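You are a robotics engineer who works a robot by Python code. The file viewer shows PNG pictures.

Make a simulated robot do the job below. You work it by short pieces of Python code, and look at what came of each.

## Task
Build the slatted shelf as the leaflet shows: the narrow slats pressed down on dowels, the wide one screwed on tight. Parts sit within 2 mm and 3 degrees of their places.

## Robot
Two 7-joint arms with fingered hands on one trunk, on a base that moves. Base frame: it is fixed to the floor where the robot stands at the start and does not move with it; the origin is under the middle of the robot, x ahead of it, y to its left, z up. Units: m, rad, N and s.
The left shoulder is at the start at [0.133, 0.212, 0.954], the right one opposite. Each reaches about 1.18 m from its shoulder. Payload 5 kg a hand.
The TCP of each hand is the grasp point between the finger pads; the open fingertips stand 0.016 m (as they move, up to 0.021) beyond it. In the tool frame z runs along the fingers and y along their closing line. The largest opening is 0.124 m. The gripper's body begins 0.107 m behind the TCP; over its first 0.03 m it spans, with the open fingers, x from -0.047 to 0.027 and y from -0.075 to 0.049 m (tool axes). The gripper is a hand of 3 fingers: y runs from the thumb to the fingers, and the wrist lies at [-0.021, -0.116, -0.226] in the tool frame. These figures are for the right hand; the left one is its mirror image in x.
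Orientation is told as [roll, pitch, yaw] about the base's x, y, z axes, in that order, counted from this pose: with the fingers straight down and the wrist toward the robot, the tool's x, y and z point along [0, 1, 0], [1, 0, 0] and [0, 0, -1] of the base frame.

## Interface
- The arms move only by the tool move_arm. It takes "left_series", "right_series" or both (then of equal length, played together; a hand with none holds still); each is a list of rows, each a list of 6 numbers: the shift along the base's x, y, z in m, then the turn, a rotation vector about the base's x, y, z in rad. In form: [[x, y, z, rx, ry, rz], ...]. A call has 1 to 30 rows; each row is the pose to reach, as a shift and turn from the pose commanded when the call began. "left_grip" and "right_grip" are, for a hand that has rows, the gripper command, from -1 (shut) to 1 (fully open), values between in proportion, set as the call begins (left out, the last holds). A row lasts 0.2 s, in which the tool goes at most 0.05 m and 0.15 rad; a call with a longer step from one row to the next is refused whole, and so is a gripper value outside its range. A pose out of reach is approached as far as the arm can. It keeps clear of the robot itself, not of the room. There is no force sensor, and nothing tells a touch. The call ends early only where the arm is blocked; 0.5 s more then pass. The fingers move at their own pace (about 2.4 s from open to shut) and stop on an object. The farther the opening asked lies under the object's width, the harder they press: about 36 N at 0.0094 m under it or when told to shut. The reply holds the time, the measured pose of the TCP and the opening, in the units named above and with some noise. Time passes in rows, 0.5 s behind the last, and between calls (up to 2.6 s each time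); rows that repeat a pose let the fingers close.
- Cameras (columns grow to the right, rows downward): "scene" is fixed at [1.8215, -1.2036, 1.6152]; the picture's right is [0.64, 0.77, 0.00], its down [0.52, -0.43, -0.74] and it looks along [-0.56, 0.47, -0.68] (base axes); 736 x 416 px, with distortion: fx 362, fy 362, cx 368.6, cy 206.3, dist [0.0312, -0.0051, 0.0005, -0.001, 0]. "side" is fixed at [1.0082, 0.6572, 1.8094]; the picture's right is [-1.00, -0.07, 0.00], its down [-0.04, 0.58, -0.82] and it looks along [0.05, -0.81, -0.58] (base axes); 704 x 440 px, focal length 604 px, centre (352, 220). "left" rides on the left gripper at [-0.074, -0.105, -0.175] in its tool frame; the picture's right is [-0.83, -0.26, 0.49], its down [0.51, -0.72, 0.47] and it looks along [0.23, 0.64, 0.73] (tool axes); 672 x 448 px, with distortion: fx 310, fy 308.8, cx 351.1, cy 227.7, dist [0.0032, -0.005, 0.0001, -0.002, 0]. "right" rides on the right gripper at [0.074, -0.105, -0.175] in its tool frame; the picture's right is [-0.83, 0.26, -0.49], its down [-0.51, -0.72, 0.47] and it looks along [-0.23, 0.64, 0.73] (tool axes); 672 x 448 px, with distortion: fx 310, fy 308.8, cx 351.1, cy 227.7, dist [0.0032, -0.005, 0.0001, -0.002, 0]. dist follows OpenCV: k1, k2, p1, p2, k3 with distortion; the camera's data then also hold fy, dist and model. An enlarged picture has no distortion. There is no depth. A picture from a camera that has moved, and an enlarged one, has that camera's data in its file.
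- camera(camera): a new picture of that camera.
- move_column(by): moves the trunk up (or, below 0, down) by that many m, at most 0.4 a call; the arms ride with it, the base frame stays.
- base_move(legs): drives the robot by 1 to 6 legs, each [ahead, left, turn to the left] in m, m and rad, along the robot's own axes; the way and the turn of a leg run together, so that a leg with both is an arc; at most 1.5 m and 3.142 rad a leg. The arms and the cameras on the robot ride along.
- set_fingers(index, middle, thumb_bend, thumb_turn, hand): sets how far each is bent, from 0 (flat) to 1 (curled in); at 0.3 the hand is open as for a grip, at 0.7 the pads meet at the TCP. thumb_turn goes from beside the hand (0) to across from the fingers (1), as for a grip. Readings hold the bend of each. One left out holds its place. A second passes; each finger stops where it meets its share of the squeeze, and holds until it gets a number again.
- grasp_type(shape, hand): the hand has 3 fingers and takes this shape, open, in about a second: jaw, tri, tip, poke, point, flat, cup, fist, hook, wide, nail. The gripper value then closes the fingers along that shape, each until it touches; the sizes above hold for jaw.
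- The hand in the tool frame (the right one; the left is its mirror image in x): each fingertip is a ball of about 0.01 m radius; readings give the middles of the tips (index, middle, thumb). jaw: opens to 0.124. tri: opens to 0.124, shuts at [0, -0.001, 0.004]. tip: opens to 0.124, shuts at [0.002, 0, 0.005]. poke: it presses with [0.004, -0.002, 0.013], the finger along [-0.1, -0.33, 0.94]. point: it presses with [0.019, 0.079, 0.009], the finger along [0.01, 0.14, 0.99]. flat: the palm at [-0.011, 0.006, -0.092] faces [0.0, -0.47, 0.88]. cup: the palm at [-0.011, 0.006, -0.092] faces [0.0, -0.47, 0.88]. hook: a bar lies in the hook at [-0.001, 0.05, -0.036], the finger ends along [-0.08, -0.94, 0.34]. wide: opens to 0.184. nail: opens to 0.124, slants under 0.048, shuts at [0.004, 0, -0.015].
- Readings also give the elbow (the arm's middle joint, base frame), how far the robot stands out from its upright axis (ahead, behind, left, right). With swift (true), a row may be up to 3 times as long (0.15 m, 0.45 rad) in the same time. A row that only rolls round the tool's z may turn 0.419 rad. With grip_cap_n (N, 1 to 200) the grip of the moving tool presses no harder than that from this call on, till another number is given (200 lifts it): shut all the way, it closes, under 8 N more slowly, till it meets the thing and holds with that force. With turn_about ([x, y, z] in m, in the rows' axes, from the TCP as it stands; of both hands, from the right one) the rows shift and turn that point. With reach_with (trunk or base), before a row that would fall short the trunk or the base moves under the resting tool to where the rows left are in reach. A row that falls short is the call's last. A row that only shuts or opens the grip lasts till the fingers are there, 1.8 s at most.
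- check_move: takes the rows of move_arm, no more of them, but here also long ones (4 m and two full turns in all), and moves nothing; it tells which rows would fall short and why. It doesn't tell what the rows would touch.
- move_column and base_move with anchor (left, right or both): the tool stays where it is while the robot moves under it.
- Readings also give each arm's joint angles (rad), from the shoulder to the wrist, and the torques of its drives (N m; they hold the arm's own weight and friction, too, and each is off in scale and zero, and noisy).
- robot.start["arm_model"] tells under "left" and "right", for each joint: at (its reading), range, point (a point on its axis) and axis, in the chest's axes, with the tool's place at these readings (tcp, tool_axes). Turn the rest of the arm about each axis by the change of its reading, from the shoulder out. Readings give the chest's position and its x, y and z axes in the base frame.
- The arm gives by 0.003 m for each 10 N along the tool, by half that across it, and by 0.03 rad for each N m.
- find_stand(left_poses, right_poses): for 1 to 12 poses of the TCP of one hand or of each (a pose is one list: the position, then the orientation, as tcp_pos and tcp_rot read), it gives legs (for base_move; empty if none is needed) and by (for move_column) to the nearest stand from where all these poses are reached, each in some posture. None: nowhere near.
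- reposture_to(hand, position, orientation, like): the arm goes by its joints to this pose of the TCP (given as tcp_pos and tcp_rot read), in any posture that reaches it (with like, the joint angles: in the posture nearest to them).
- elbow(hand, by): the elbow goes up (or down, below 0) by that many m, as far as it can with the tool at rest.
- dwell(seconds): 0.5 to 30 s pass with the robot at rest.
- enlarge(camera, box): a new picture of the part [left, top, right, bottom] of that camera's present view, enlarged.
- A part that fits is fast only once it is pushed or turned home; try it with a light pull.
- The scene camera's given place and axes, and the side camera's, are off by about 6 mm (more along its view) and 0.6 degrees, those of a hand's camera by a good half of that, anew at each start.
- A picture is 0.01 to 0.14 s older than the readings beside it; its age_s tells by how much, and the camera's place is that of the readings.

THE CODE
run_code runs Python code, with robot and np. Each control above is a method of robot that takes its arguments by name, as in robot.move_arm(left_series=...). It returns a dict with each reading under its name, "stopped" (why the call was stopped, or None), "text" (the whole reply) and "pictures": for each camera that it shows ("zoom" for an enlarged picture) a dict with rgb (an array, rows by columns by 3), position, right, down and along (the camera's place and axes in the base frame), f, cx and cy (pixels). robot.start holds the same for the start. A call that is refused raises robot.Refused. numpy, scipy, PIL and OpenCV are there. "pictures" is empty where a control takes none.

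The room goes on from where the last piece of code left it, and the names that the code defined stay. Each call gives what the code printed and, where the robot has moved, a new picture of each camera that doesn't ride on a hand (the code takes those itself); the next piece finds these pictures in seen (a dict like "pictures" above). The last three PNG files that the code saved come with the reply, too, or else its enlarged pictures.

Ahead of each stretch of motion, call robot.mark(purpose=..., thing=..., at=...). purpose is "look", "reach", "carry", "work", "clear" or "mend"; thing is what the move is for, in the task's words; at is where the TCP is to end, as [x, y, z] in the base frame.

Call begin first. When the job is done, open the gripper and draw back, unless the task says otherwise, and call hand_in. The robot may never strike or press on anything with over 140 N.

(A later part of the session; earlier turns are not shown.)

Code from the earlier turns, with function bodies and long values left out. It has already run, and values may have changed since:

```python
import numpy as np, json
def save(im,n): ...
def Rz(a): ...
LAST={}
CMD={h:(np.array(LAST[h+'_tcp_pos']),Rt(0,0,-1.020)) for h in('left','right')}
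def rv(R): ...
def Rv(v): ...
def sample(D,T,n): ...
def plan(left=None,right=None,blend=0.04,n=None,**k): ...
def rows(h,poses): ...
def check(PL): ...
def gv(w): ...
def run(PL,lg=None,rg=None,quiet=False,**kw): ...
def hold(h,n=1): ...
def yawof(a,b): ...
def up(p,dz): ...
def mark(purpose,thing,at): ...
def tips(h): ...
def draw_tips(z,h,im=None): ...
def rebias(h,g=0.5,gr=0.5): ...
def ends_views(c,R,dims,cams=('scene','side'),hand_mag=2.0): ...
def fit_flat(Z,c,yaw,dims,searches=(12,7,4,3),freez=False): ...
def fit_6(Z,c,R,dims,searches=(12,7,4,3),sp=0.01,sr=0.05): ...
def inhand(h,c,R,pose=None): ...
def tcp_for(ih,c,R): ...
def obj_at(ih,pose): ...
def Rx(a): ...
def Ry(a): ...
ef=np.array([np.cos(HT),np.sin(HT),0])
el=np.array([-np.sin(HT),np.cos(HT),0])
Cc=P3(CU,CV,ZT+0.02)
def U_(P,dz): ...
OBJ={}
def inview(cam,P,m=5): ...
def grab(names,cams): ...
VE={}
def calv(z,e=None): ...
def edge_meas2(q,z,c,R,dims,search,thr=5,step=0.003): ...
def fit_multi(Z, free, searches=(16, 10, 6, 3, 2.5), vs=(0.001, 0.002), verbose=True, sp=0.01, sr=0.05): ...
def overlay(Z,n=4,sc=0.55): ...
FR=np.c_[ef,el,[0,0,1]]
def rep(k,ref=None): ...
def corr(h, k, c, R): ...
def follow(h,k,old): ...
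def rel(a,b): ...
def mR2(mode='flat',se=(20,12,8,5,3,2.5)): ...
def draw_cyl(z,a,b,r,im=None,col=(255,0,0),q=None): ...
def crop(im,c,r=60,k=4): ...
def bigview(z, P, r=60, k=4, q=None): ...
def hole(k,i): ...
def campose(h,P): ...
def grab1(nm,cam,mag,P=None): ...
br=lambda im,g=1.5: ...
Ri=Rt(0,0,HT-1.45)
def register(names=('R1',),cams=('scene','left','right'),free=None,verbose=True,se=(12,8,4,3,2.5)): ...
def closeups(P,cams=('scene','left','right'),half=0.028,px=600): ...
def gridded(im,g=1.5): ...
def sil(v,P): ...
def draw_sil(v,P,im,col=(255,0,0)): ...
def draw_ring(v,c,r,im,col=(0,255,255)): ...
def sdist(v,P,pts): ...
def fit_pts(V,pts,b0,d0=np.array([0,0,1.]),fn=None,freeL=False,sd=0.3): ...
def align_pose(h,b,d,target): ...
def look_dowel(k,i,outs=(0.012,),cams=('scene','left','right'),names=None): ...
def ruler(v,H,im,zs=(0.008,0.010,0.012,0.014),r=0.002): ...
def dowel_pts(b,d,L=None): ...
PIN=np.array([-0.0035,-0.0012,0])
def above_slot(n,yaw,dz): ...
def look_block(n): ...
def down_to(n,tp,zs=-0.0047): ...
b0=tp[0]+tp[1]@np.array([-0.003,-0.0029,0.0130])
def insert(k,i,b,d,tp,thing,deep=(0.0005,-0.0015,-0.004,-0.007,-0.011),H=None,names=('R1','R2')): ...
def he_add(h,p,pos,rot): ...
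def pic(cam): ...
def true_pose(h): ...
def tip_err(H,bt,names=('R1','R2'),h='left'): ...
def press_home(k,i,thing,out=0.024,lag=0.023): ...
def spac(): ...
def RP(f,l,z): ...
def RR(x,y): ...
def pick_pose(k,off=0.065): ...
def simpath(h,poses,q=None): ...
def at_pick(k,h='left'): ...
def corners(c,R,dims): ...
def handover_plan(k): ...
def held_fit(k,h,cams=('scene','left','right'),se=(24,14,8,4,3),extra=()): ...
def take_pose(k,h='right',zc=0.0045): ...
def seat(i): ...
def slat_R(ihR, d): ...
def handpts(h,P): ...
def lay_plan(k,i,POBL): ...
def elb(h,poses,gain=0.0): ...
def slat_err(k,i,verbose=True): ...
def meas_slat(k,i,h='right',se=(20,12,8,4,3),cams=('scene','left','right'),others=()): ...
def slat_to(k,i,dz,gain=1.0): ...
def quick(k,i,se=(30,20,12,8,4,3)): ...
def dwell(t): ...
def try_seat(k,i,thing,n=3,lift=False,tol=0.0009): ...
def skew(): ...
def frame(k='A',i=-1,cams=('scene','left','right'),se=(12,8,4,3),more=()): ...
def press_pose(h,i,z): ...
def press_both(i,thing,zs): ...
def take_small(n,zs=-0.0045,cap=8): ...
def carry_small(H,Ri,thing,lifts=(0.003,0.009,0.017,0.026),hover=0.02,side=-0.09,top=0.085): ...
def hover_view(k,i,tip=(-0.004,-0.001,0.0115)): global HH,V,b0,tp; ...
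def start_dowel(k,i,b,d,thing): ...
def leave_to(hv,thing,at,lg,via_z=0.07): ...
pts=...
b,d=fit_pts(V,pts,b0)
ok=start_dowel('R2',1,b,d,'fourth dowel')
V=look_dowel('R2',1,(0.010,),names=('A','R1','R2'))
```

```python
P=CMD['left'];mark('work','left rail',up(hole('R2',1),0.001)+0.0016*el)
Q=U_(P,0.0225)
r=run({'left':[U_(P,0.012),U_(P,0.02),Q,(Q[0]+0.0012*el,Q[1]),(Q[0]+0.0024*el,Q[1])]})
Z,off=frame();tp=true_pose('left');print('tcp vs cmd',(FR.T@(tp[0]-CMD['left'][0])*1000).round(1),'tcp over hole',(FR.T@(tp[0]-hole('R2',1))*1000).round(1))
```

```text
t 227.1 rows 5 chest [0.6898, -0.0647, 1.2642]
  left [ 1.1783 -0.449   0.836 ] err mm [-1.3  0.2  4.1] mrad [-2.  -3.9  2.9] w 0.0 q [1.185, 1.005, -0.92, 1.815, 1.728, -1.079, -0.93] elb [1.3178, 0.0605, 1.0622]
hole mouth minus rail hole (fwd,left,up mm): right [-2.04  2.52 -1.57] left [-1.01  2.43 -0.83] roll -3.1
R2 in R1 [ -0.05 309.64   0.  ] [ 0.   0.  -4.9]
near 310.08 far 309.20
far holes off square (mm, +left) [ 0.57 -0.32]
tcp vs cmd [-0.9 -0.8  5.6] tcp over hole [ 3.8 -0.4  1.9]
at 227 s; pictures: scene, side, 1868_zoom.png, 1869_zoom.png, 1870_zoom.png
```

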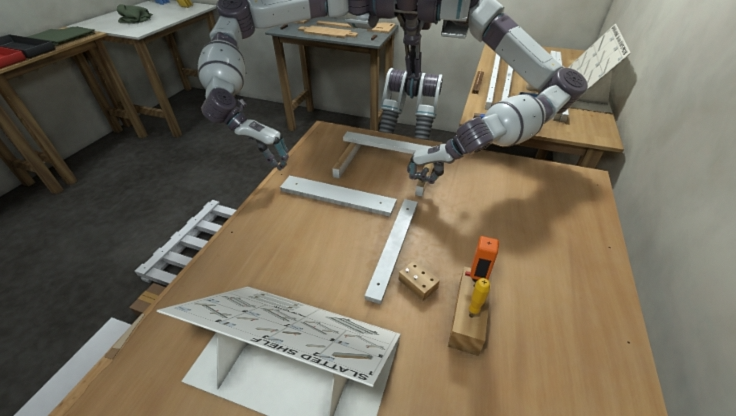

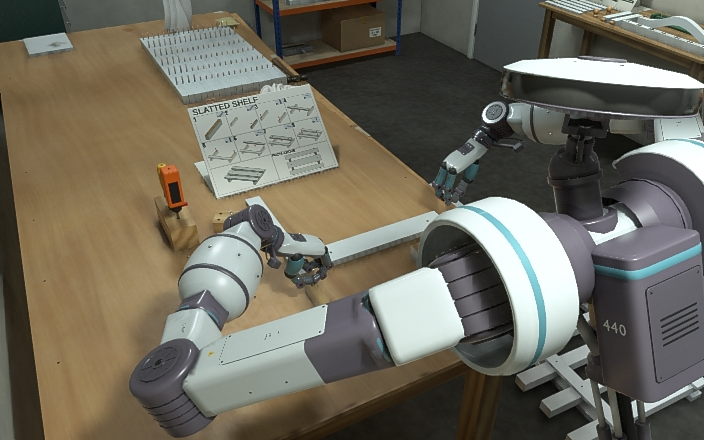

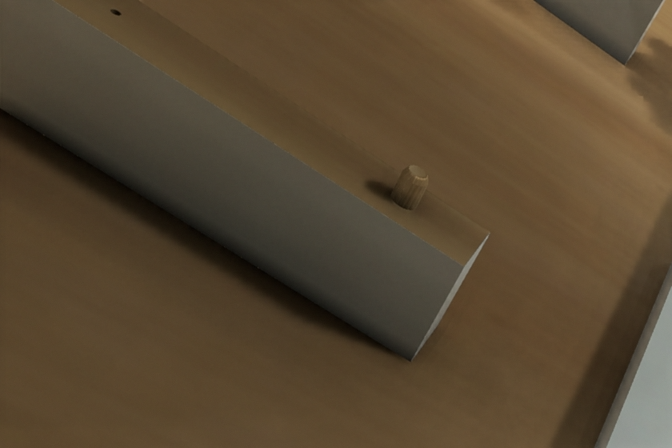

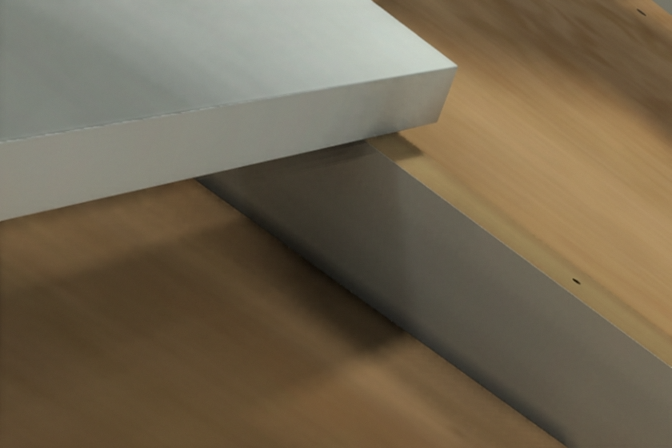

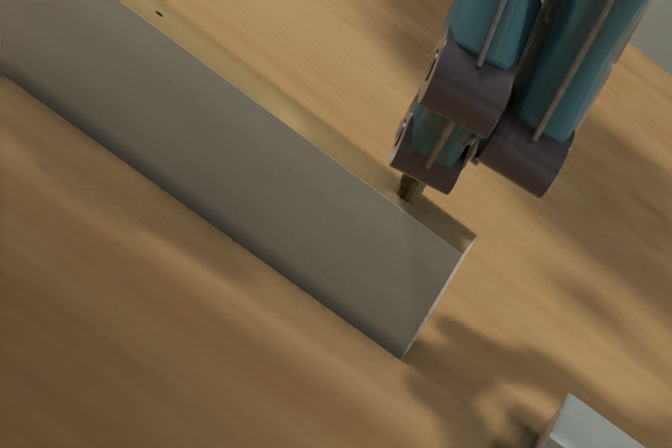

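```python
Q=CMD['left'];r=run({'left':[(Q[0]+0.001*el,Q[1])]})
for _ in range(2):
    c,d=seat(-1);OBJ['A']['c']=c
    Z,off=frame(se=(8,4,3,2.5))
tp=true_pose('left');print('tcp vs cmd',(FR.T@(tp[0]-CMD['left'][0])*1000).round(1),'tcp over hole',(FR.T@(tp[0]-hole('R2',1))*1000).round(1))
save(overlay(Z),'a')
```

```text
t 227.8 rows 1 chest [0.6896, -0.0645, 1.2642]
  left [ 1.1789 -0.4494  0.8378] err mm [-1.6 -0.7  5.9] mrad [-2.  -3.9  2.9] w 0.0 q [1.185, 1.005, -0.918, 1.813, 1.728, -1.079, -0.932] elb [1.3185, 0.0617, 1.0635]
hole mouth minus rail hole (fwd,left,up mm): right [-2.39  3.16 -1.99] left [-1.11  3.16 -1.07] roll -3.2
R2 in R1 [  1.97 309.4    0.  ] [ 0.   0.  -6.5]
near 309.99 far 308.82
far holes off square (mm, +left) [1.89 0.72]
hole mouth minus rail hole (fwd,left,up mm): right [-2.29  3.01 -1.91] left [-1.04  2.98 -1.02] roll -3.3
R2 in R1 [  1.84 309.43   0.  ] [ 0.   0.  -6.5]
near 310.02 far 308.85
far holes off square (mm, +left) [1.8  0.62]
tcp vs cmd [-0.9 -0.9  5.7] tcp over hole [ 3.4 -0.1  2. ]
at 228 s; pictures: scene, side, a.png
```

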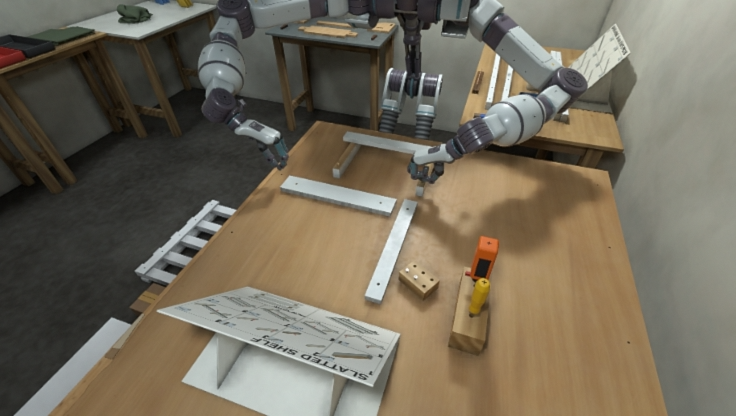

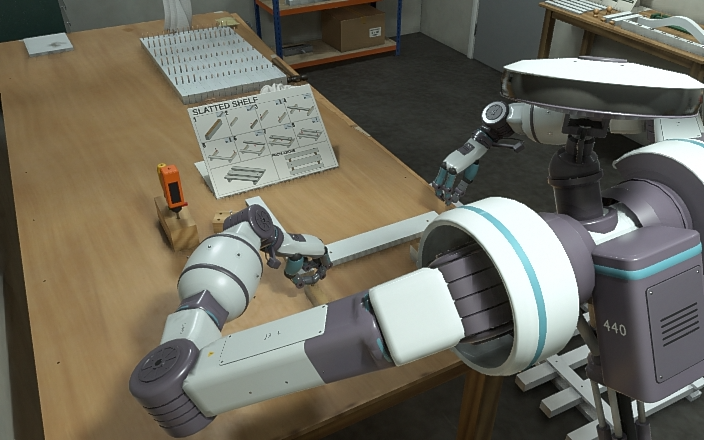

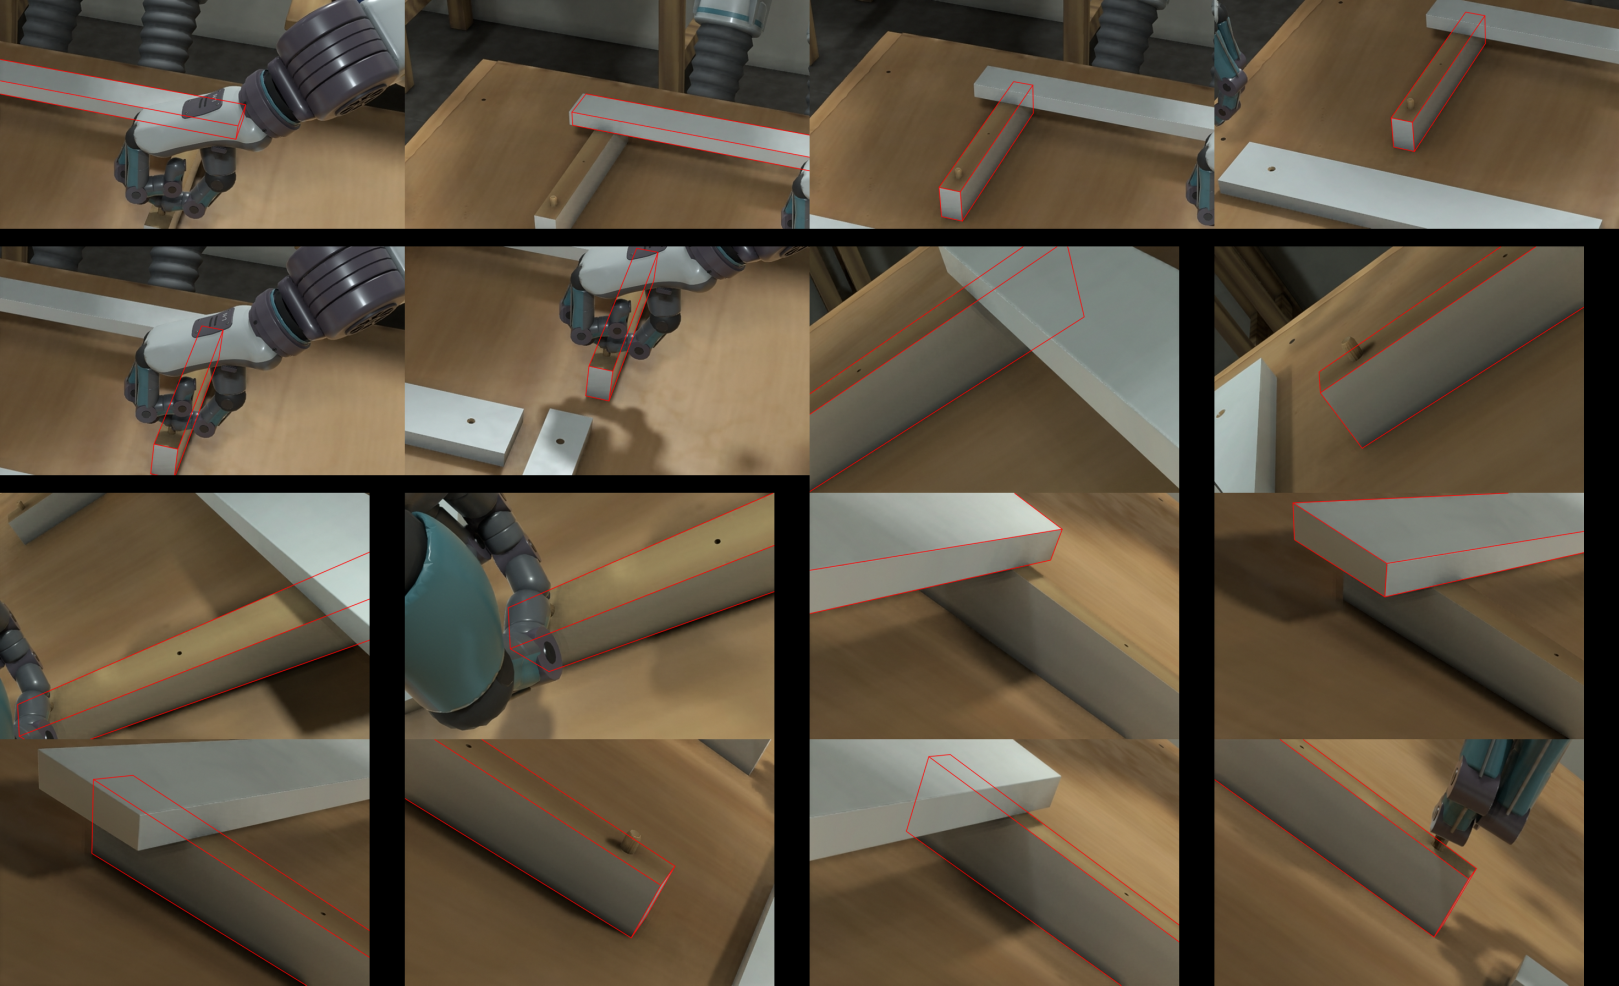

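```python
c,d=seat(-1);OBJ['A']['c']=c;print(OBJ['A']['R'].round(3),OBJ['A']['c'],OBJ['R1']['c'],OBJ['R2']['c'])
ax=OBJ['A']['R'][:,0];OBJ['A']['R']=Rz(np.arctan2(ax[1],ax[0]))
print([(i,z['cam'],z['for']) for i,z in enumerate(Z)])
Z2=[z for i,z in enumerate(Z) if i not in(0,4)]
for se in((8,4,3,2.5),(4,3,2.5)):
    fit_multi(Z2,{'A':'flat','R1':'flat','R2':'flat'},searches=se);slat_err('A',-1);rel('R1','R2');spac()
    d=OBJ['A']['R'][:,0]*np.sign(OBJ['A']['R'][:,0]@el);print([round(180*float(OBJ[n]['R'][:,0]@d),2) for n in('R1','R2')])
for k in('R1','R2','A'): print(k,(FR.T@(OBJ[k]['c']-Cc)*1000).round(1),(FR.T@OBJ[k]['R'][:,0]*1000).round(1))
```

```text
[[-0.859 -0.512  0.004]
 [-0.512  0.859 -0.001]
 [-0.003 -0.003 -1.   ]] [ 0.952  -0.371   0.8446] [ 0.866  -0.5278  0.8156] [ 1.1312 -0.3683  0.8156]
[(0, 'scene', 'A'), (1, 'scene', 'A'), (2, 'scene', 'R1'), (3, 'scene', 'R1'), (4, 'scene', 'R2'), (5, 'scene', 'R2'), (6, 'left', 'R1'), (7, 'left', 'R1'), (8, 'left', 'R2'), (9, 'left', 'R2'), (10, 'right', 'A'), (11, 'right', 'A'), (12, 'right', 'R1'), (13, 'right', 'R1'), (14, 'right', 'R2'), (15, 'right', 'R2')]
A moved [ 0.3 -0.   0.  -0.  -0.   3.7] sd [ 0.1   0.08 10.   50.   50.    0.61]
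R1 moved [ 0.2 -0.3  0.  -0.   0.   0.2] sd [ 0.06  0.09 10.   50.   50.    0.48]
R2 moved [ 0.2 -0.3 -0.   0.   0.  -0.2] sd [ 0.11  0.14 10.   50.   50.    0.59]
 view left [-0.1 -0.  -0.4 -0.5  2.2 -0.3]
 view right [ 0.3  0.5 -0.7  0.6 -2.1  2.9]
  [('sc', 'A', 286, 301), ('sc', 'R1', 239, 243), ('sc', 'R1', 239, 241), ('sc', 'R2', 123, 160), ('le', 'R1', 66, 81), ('le', 'R1', 87, 104), ('le', 'R2', 141, 148), ('le', 'R2', 91, 102), ('ri', 'A', 161, 175), ('ri', 'A', 148, 188), ('ri', 'R1', 78, 82), ('ri', 'R1', 103, 107), ('ri', 'R2', 63, 91), ('ri', 'R2', 116, 143)]
hole mouth minus rail hole (fwd,left,up mm): right [-0.23  0.24  0.  ] left [-0.16  0.16  0.  ] roll 0.0
R2 in R1 [  1.94 309.45   0.  ] [ 0.  0. -7.]
near 310.08 far 308.83
[1.17, -0.08]
A moved [-0.  -0.  -0.  -0.   0.   0.1] sd [ 0.1   0.08 10.   50.   50.    0.61]
R1 moved [-0.   0.   0.   0.   0.  -0.1] sd [ 0.06  0.09 10.   50.   50.    0.48]
R2 moved [ 0.  0. -0. -0. -0. -0.] sd [ 0.11  0.14 10.   50.   50.    0.59]
 view left [-0.1 -0.1 -0.4 -0.4  2.1 -0.3]
 view right [ 0.3  0.5 -0.7  0.6 -2.   2.8]
  [('sc', 'A', 288, 302), ('sc', 'R1', 239, 243), ('sc', 'R1', 239, 242), ('sc', 'R2', 124, 162), ('le', 'R1', 69, 81), ('le', 'R1', 88, 104), ('le', 'R2', 141, 145), ('le', 'R2', 91, 103), ('ri', 'A', 153, 182), ('ri', 'A', 138, 193), ('ri', 'R1', 77, 81), ('ri', 'R1', 103, 107), ('ri', 'R2', 65, 91), ('ri', 'R2', 114, 143)]
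hole mouth minus rail hole (fwd,left,up mm): right [-0.2   0.23  0.  ] left [-0.14  0.14  0.  ] roll 0.0
R2 in R1 [  1.91 309.46   0.  ] [ 0.   0.  -6.9]
near 310.09 far 308.84
[1.15, -0.1]
R1 [  -2.7 -155.7    0. ] [1000.    -1.2    0. ]
R2 [ -0.4 153.8   0. ] [1000.    -8.1    0. ]
A [-91.8  -0.4  29. ] [   -7.6 -1000.      0. ]
at 228 s; pictures: none, as the robot has not moved
```

```python
ims=[]
for k,i in(('R1',0),('R1',1),('R2',0)):
    H=hole(k,i);V=closeups(H,half=0.018,px=400);row=[]
    for v in V:
        im=draw_ring(v,H,0.004 if i else 0.0014,gridded(v['rgb']))
        if i: draw_ring(v,up(H,0.0107),0.0027,im,(255,0,0))
        row.append(im)
    while len(row)<3: row.append(np.zeros_like(row[0]))
    ims.append(np.hstack(row))
save(np.vstack(ims),'a')
```

```text
Traceback (most recent call last):
  File "code120", line 9, in <module>
    ims.append(np.hstack(row))
               ~~~~~~~~~^^^^^
ValueError: all the input array dimensions except for the concatenation axis must match exactly, but along dimension 0, the array at index 0 has size 400 and the array at index 2 has size 399
at 228 s; pictures: 1913_zoom.png, 1914_zoom.png, 1915_zoom.png
```

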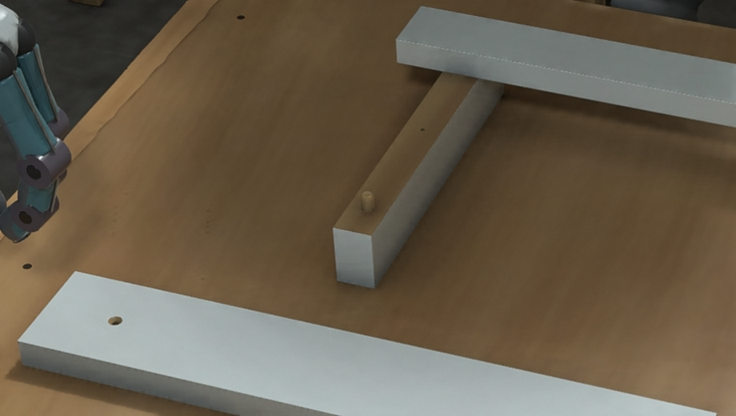

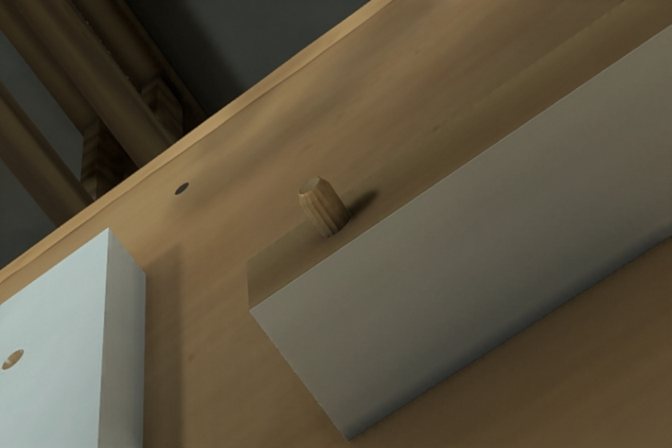

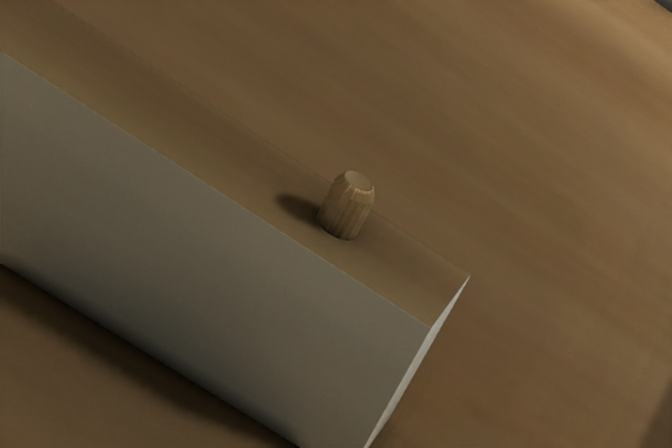

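```python
def grid_of(rows_,px):
    n=max(len(r) for r in rows_);o=np.zeros((px*len(rows_),px*n,3),np.uint8)
    for a,r in enumerate(rows_):
        for b_,im in enumerate(r): im=im[:px,:px];o[a*px:a*px+im.shape[0],b_*px:b_*px+im.shape[1]]=im
    return o
ims=[]
for k,i in(('R1',0),('R1',1),('R2',0)):
    H=hole(k,i);V=closeups(H,half=0.018,px=400);row=[]
    for v in V:
        im=draw_ring(v,H,0.004 if i else 0.0014,gridded(v['rgb']))
        if i: draw_ring(v,up(H,0.0107),0.0027,im,(255,0,0))
        row.append(im)
    ims.append(row)
save(grid_of(ims,400),'a')
```

```text
at 228 s; pictures: a.png
```

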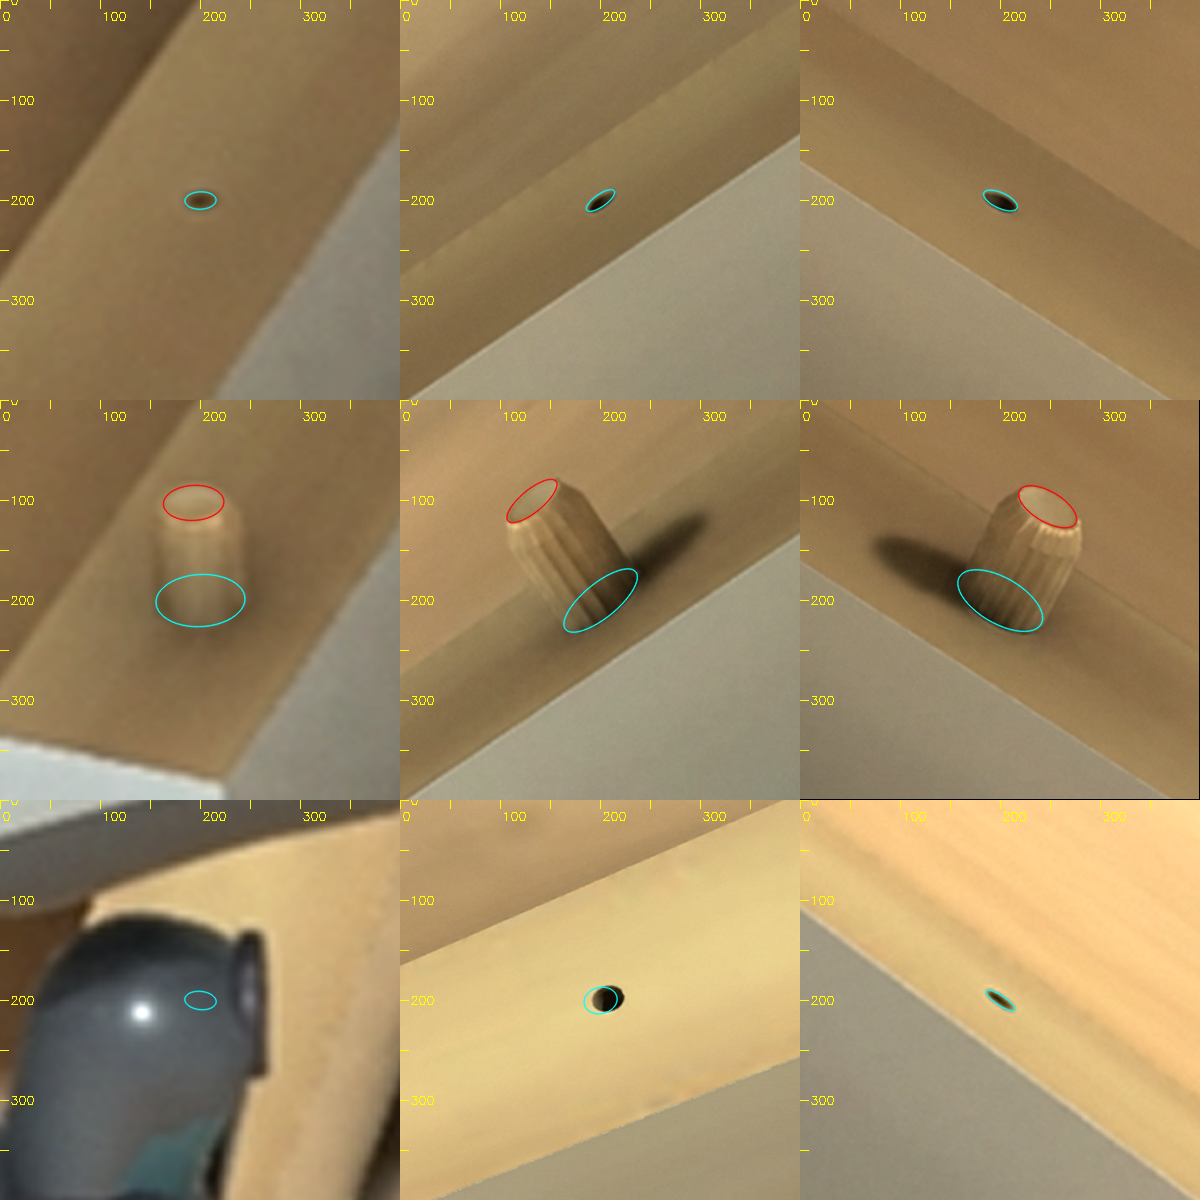

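```python
P=CMD['left'];H=hole('R1',1);hv=(up(H,0.010)-Ri@np.array([-0.004,-0.002,0]),Ri)
first=[U_(P,0.008),U_(P,0.018)];CMD['left']=first[-1]
PL=plan(left=[U_(P,0.05),U_(hv,0.04),hv],blend=0.03,v0=0.012,v1=0.003,acc=0.01);CMD['left']=P;PL['left']=first+PL['left']
check(PL);eb=elb('left',PL['left']);print(eb[:,2].min(),eb[:,3].min())
mark('reach','third dowel',up(H,0.002));r=run(PL)
Z=grab(['A','R1','R2'],['scene','left','right']);fit_multi(Z,{'A':'flat','R1':'flat','R2':'flat'},searches=(8,4,3,2.5),verbose=False)
def square():
    slat_err('A',-1);rel('R1','R2');spac();d=OBJ['A']['R'][:,0]*np.sign(OBJ['A']['R'][:,0]@el);print('far holes off square (+left)',[round(180*float(OBJ[n]['R'][:,0]@d),2) for n in('R1','R2')])
    print('abs',[(k,(FR.T@(hole(k,i)-Cc)*1000).round(1)[:2]) for k in('R1','R2') for i in(-1,1)])
square();tp=true_pose('left');print('tcp vs cmd',(FR.T@(tp[0]-CMD['left'][0])*1000).round(1),'tcp over hole',(FR.T@(tp[0]-hole('R1',1))*1000).round(1))
H=hole('R2',1);V=closeups(up(H,0.006),('scene','right'),half=0.012,px=500)
ims=[]
for v in V:
    im=gridded(v['rgb'])
    draw_ring(v,H,0.004,im);draw_ring(v,up(H,0.010),0.0027,im,(255,0,0));ims.append(im)
save(grid_of([ims],500),'a')
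```

```text
14 rows: every row is in reach
left fingertips at the last pose, as now bent (base frame): [[0.905, -0.606, 0.862], [0.923, -0.616, 0.917], [0.919, -0.602, 0.864]]
1.01 0.61
t 231.1 rows 14 chest [0.6901, -0.064, 1.2631]
  left [ 0.9138 -0.607   0.8462] err mm [-0.2  2.3  0.6] mrad [ 1.2 -1.6  2.9] w 0.0 q [1.396, 0.49, -1.166, 1.803, 1.25, -1.141, -0.326] elb [1.2389, -0.1746, 1.0122]
hole mouth minus rail hole (fwd,left,up mm): right [-0.04 -0.05  0.  ] left [-0.1   0.11  0.  ] roll 0.0
R2 in R1 [  4.78 308.94   0.  ] [ 0.   0.  -9.7]
near 309.85 far 308.10
far holes off square (+left) [2.74, 1.0]
abs [('R1', array([ -93. , -155.6])), ('R1', array([  87. , -154.5])), ('R2', array([-90.1, 154.3])), ('R2', array([ 89.9, 153.6]))]
tcp vs cmd [-0.8  0.9  1.9] tcp over hole [ 3.7 -2.  11.9]
at 231 s; pictures: scene, side, a.png
```

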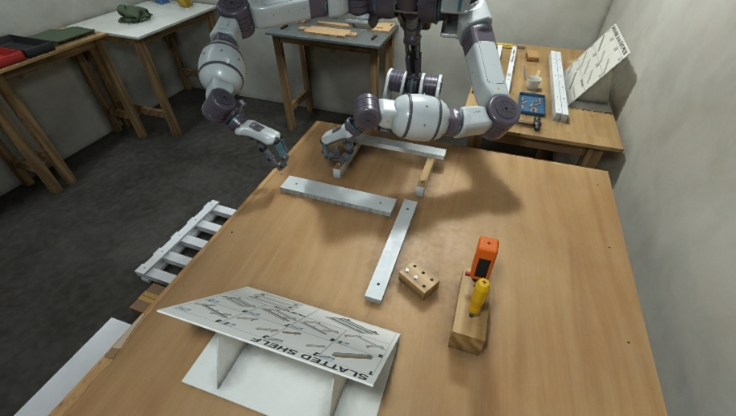

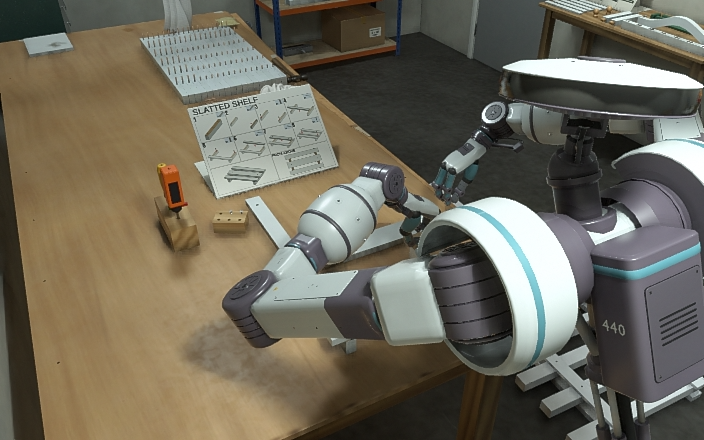

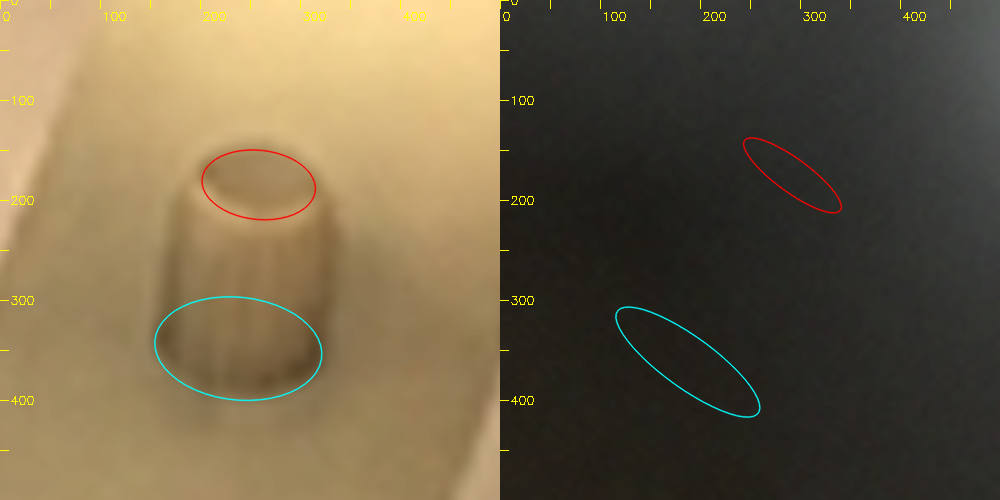

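```python
save(overlay(Z),'b')
ims=[]
for k,i in(('R1',0),('R1',1),('R2',0),('R2',1)):
    H=hole(k,i);V=closeups(H,half=0.018,px=350);row=[]
    for v in V:
        im=draw_ring(v,H,0.004 if i else 0.0014,gridded(v['rgb']))
        if i: draw_ring(v,up(H,0.010),0.0027,im,(255,0,0))
        row.append(im)
    ims.append(row)
save(grid_of(ims,350),'a');print(VE)
```

```text
{'left': array([ 0.0007,  0.0002, -0.001 , -0.0012,  0.0022,  0.0004]), 'right': array([-0.0008,  0.0001, -0.0005, -0.0001, -0.0037,  0.0004])}
at 231 s; pictures: b.png, a.png
```

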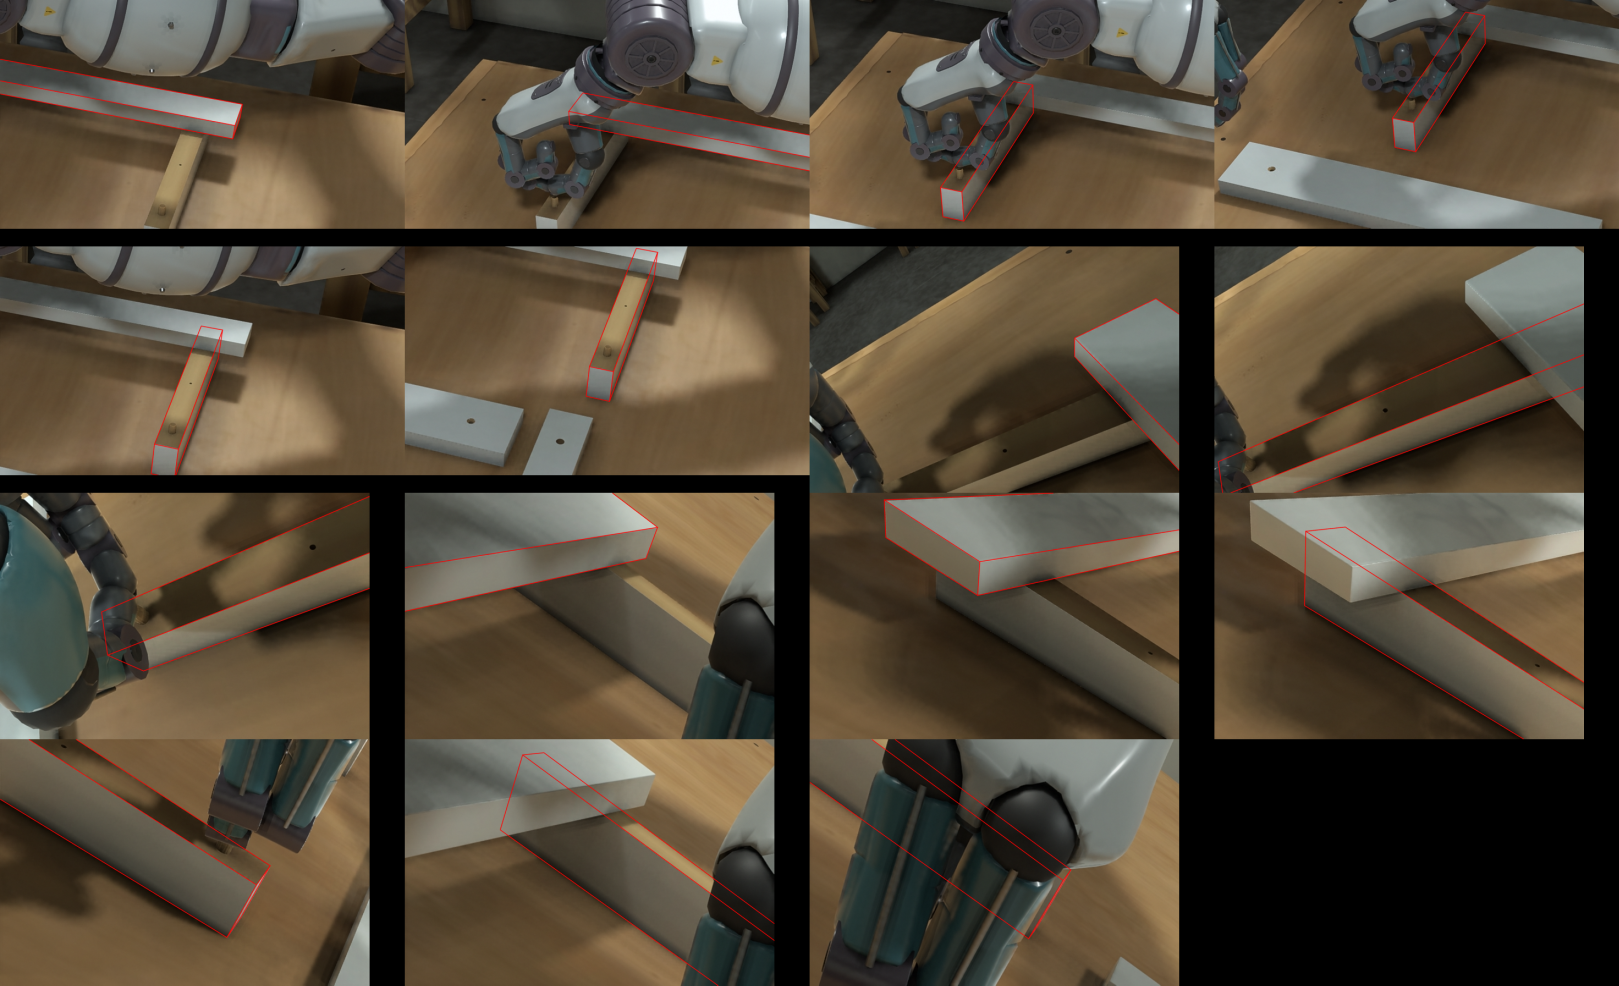

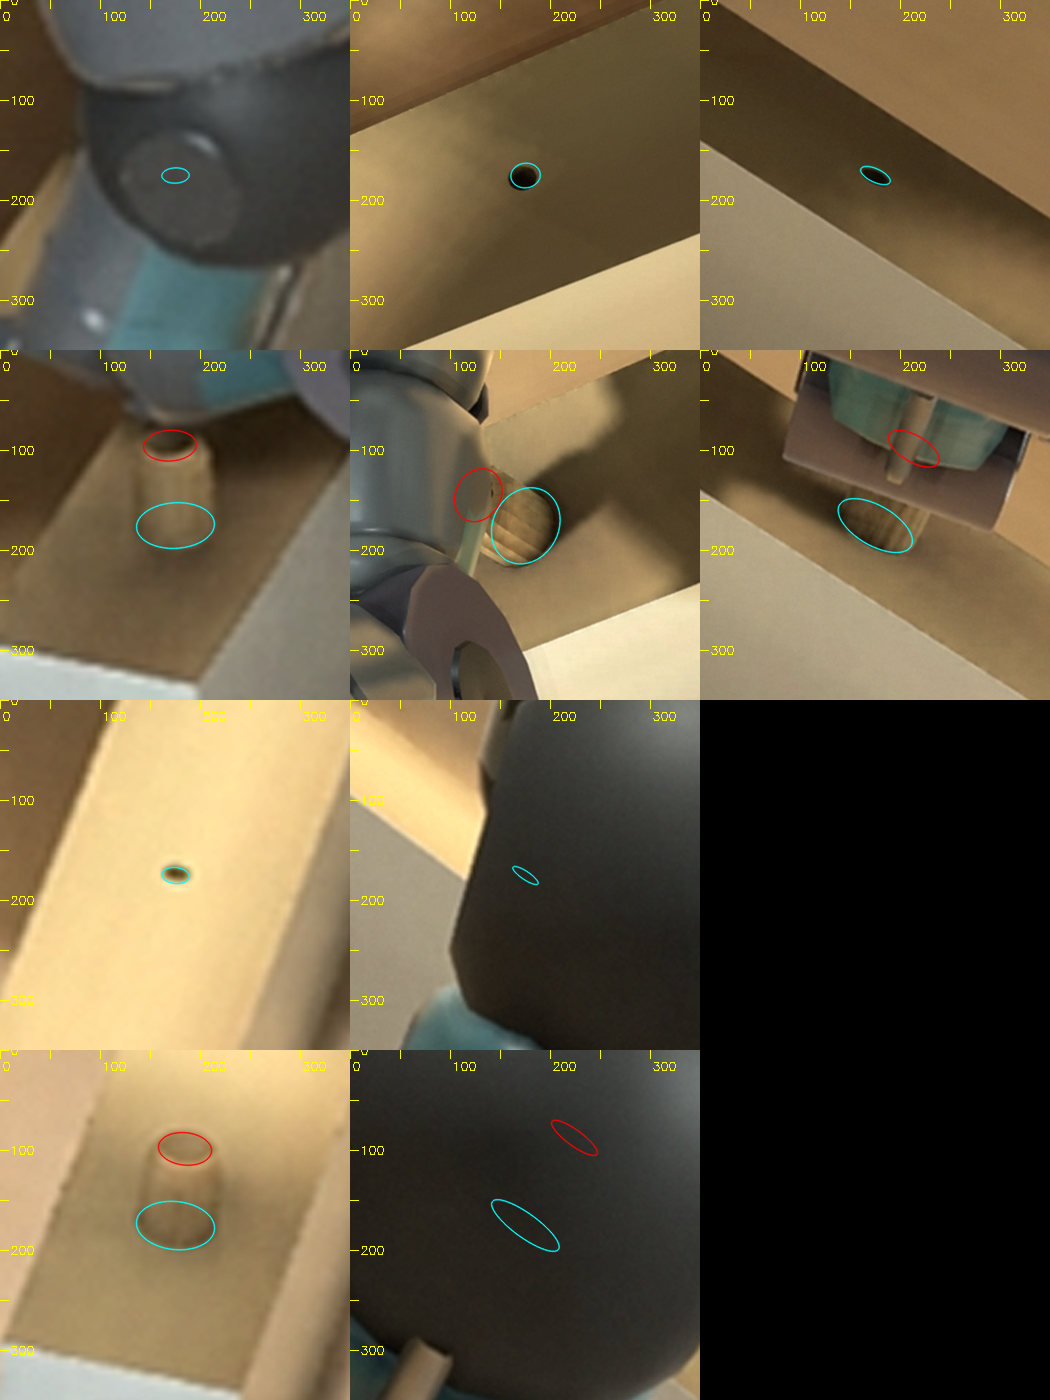

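```python
H=hole('R1',1);tp=true_pose('left');P=CMD['left']
c=H-P[1]@np.array([-0.004,-0.002,0]);c[:2]+=(P[0]-tp[0])[:2];at=lambda z:(np.r_[c[:2],H[2]+z-0.0012],P[1])
mark('work','third dowel',up(H,0.0))
r=run({'left':[at(z) for z in(0.005,-0.001,-0.008,-0.015,-0.021,-0.026,-0.028)]})
Z=grab(['A','R1','R2'],['scene','left','right']);fit_multi(Z,{'A':'flat','R1':'flat','R2':'flat'},searches=(8,4,3,2.5),verbose=False)
square();tp=true_pose('left');print('tcp vs cmd',(FR.T@(tp[0]-CMD['left'][0])*1000).round(1),'tcp over hole',(FR.T@(tp[0]-hole('R1',1))*1000).round(1));print(PIN)
```

```text
t 232.7 rows 7 chest [0.6894, -0.058, 1.2639]
  left [ 0.9148 -0.6093  0.8356] err mm [ 0.1  0.1 29.2] mrad [-9.7  2.5  1.9] w 0.0025 q [1.377, 0.485, -1.166, 1.78, 1.241, -1.121, -0.353] elb [1.2326, -0.1728, 1.0001]
hole mouth minus rail hole (fwd,left,up mm): right [-0.13  0.09  0.  ] left [0.43 0.18 0.  ] roll 0.0
R2 in R1 [  4.33 308.93   0.  ] [  0.    0.  -10.5]
near 309.91 far 308.02
far holes off square (+left) [2.84, 0.96]
abs [('R1', array([ -93.1, -155.6])), ('R1', array([  86.9, -154.5])), ('R2', array([-90.7, 154.2])), ('R2', array([ 89.3, 153.5]))]
tcp vs cmd [-0.3 -0.2 29.3] tcp over hole [ 4.8 -2.5  0.1]
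[-0.0035 -0.0012  0.    ]
at 233 s; pictures: scene, side, 1972_zoom.png, 1973_zoom.png, 1974_zoom.png
```

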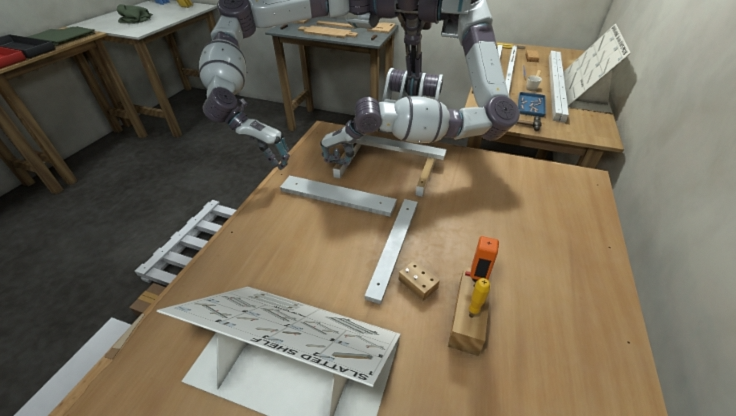

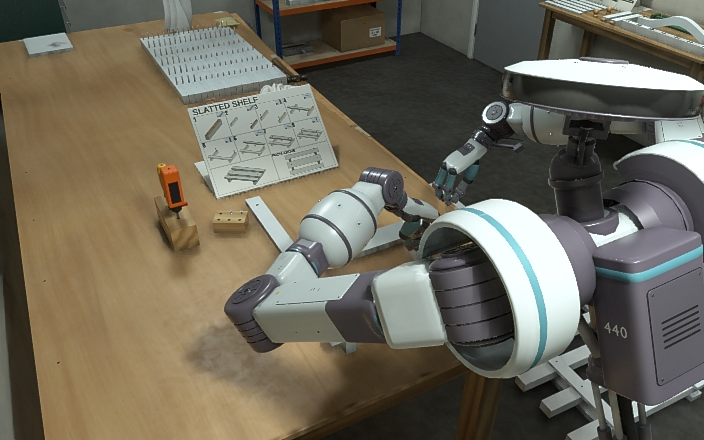

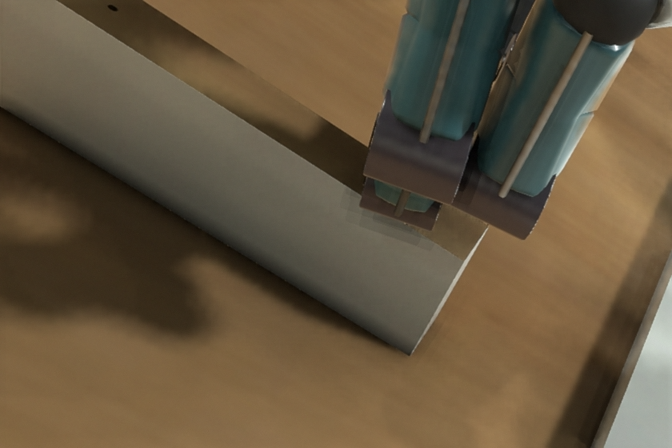

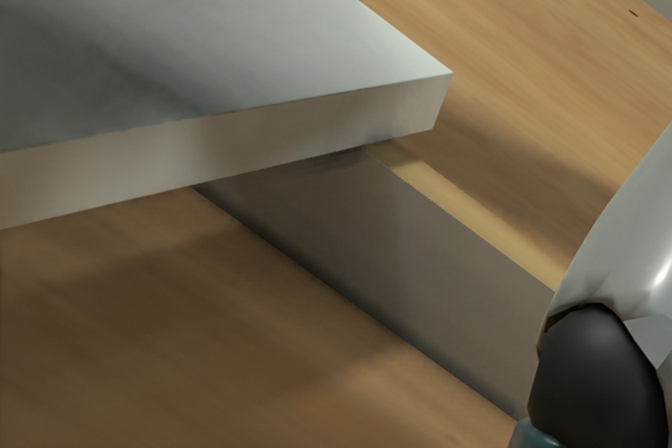

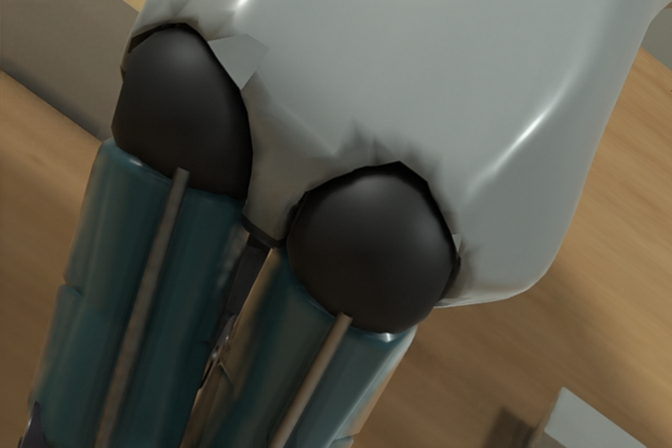

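```python
mark('work','right rail',up(H,-0.002))
r=run({'left':[at(z) for z in(-0.018,-0.006,0.003,0.005)]},quiet=True)
r=run({'left':[at(z) for z in(0.005,0.004,0.001,-0.002)]},lg=gv(0.02),grip_cap_n=10,quiet=True)
r=run(hold('left'),lg=-1,grip_cap_n=10)
def sq(cams=('scene','left','right')):
    Z=grab(['A','R1','R2'],list(cams));fit_multi(Z,{'A':'flat','R1':'flat','R2':'flat'},searches=(10,6,4,3,2.5),verbose=False);square();return Z
Z=sq();tp=true_pose('left');print('tcp vs cmd',(FR.T@(tp[0]-CMD['left'][0])*1000).round(1),'tcp over hole',(FR.T@(tp[0]-hole('R1',1))*1000).round(1),LAST['left_fingertips'])
V=closeups(up(hole('R1',1),0.01),px=500);save(grid_of([[gridded(v['rgb']) for v in V]],500),'a')
```

```text
t 238.3 rows 1 chest [0.6905, -0.0639, 1.264]
  left [ 0.9131 -0.6086  0.8342] err mm [-1.6  0.8  1.8] mrad [ 1.4 -0.2  1.9] w 0.0014 q [1.386, 0.49, -1.176, 1.791, 1.243, -1.121, -0.339] elb [1.2365, -0.1743, 1.0065]
hole mouth minus rail hole (fwd,left,up mm): right [-0.4   0.05  0.  ] left [0.32 0.13 0.  ] roll 0.0
R2 in R1 [  2.5  309.19   0.  ] [ 0.  0. -8.]
near 309.92 far 308.48
far holes off square (+left) [1.87, 0.44]
abs [('R1', array([ -93. , -155.6])), ('R1', array([  87. , -155.4])), ('R2', array([-90.8, 154.4])), ('R2', array([ 89.2, 153.1]))]
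tcp vs cmd [-1.4  0.3  0.9] tcp over hole [ 3.6 -1.1 -2.3] [[-0.0061, 0.0089, -0.0151], [0.0122, -0.0044, -0.0641], [-0.0039, -0.0127, -0.0175]]
at 238 s; pictures: scene, side, a.png
```

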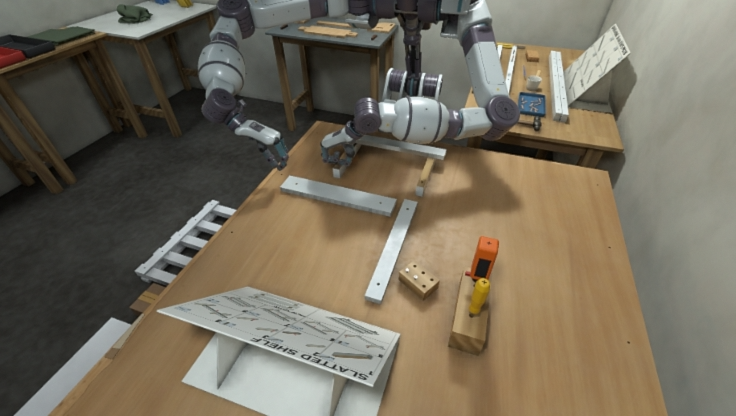

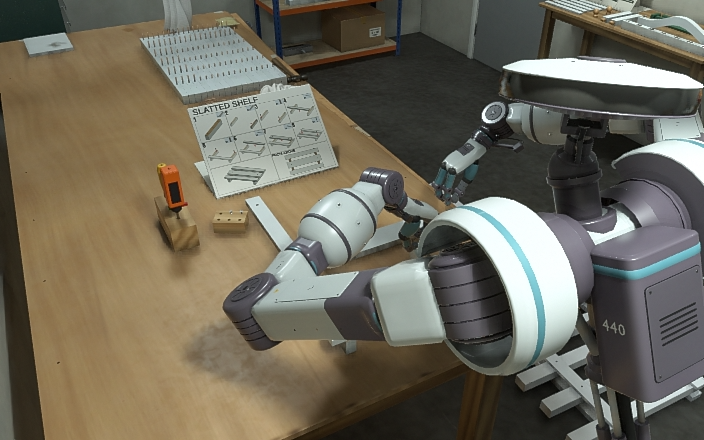

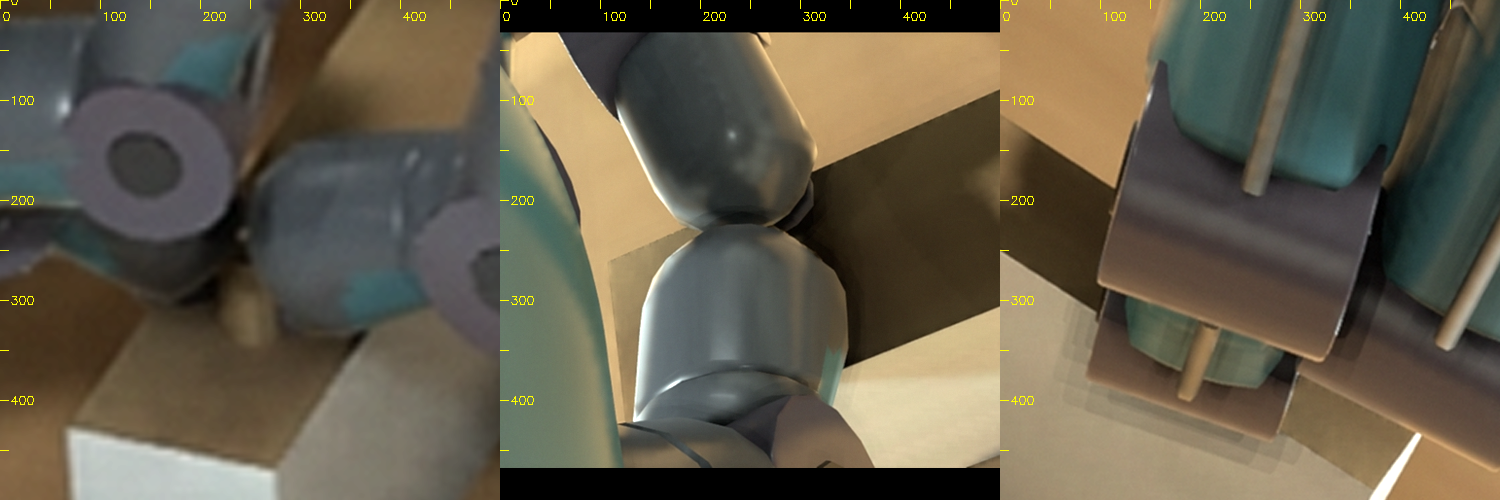

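```python
Q=CMD['left'];dv=0.0007*ef-0.0019*el
r=run({'left':[(Q[0]+0.5*dv,Q[1]),(Q[0]+dv,Q[1])]})
Z=sq();tp=true_pose('left');print('tcp vs cmd',(FR.T@(tp[0]-CMD['left'][0])*1000).round(1),'tcp over hole',(FR.T@(tp[0]-hole('R1',1))*1000).round(1),LAST['left_fingertips'])
save(overlay(Z),'a')
```

```text
t 239.1 rows 2 chest [0.6905, -0.0639, 1.264]
  left [ 0.9135 -0.6111  0.8343] err mm [ 0.1 -0.1  1.9] mrad [ 1.4 -0.2  1.9] w 0.0003 q [1.388, 0.489, -1.176, 1.787, 1.243, -1.122, -0.339] elb [1.2337, -0.1754, 1.0033]
hole mouth minus rail hole (fwd,left,up mm): right [-0.22  0.02  0.  ] left [0.44 0.14 0.  ] roll 0.0
R2 in R1 [  0.92 309.51   0.  ] [ 0.   0.  -4.1]
near 309.88 far 309.15
far holes off square (+left) [0.92, 0.19]
abs [('R1', array([ -92.3, -155.6])), ('R1', array([  87.7, -156. ])), ('R2', array([-90.7, 154.3])), ('R2', array([ 89.3, 153.2]))]
tcp vs cmd [-1.3  1.3  1.6] tcp over hole [ 3.7 -1.5 -1.6] [[-0.0062, 0.0078, -0.0137], [0.0136, -0.0028, -0.0691], [-0.0025, -0.0144, -0.0156]]
at 239 s; pictures: scene, side, a.png
```

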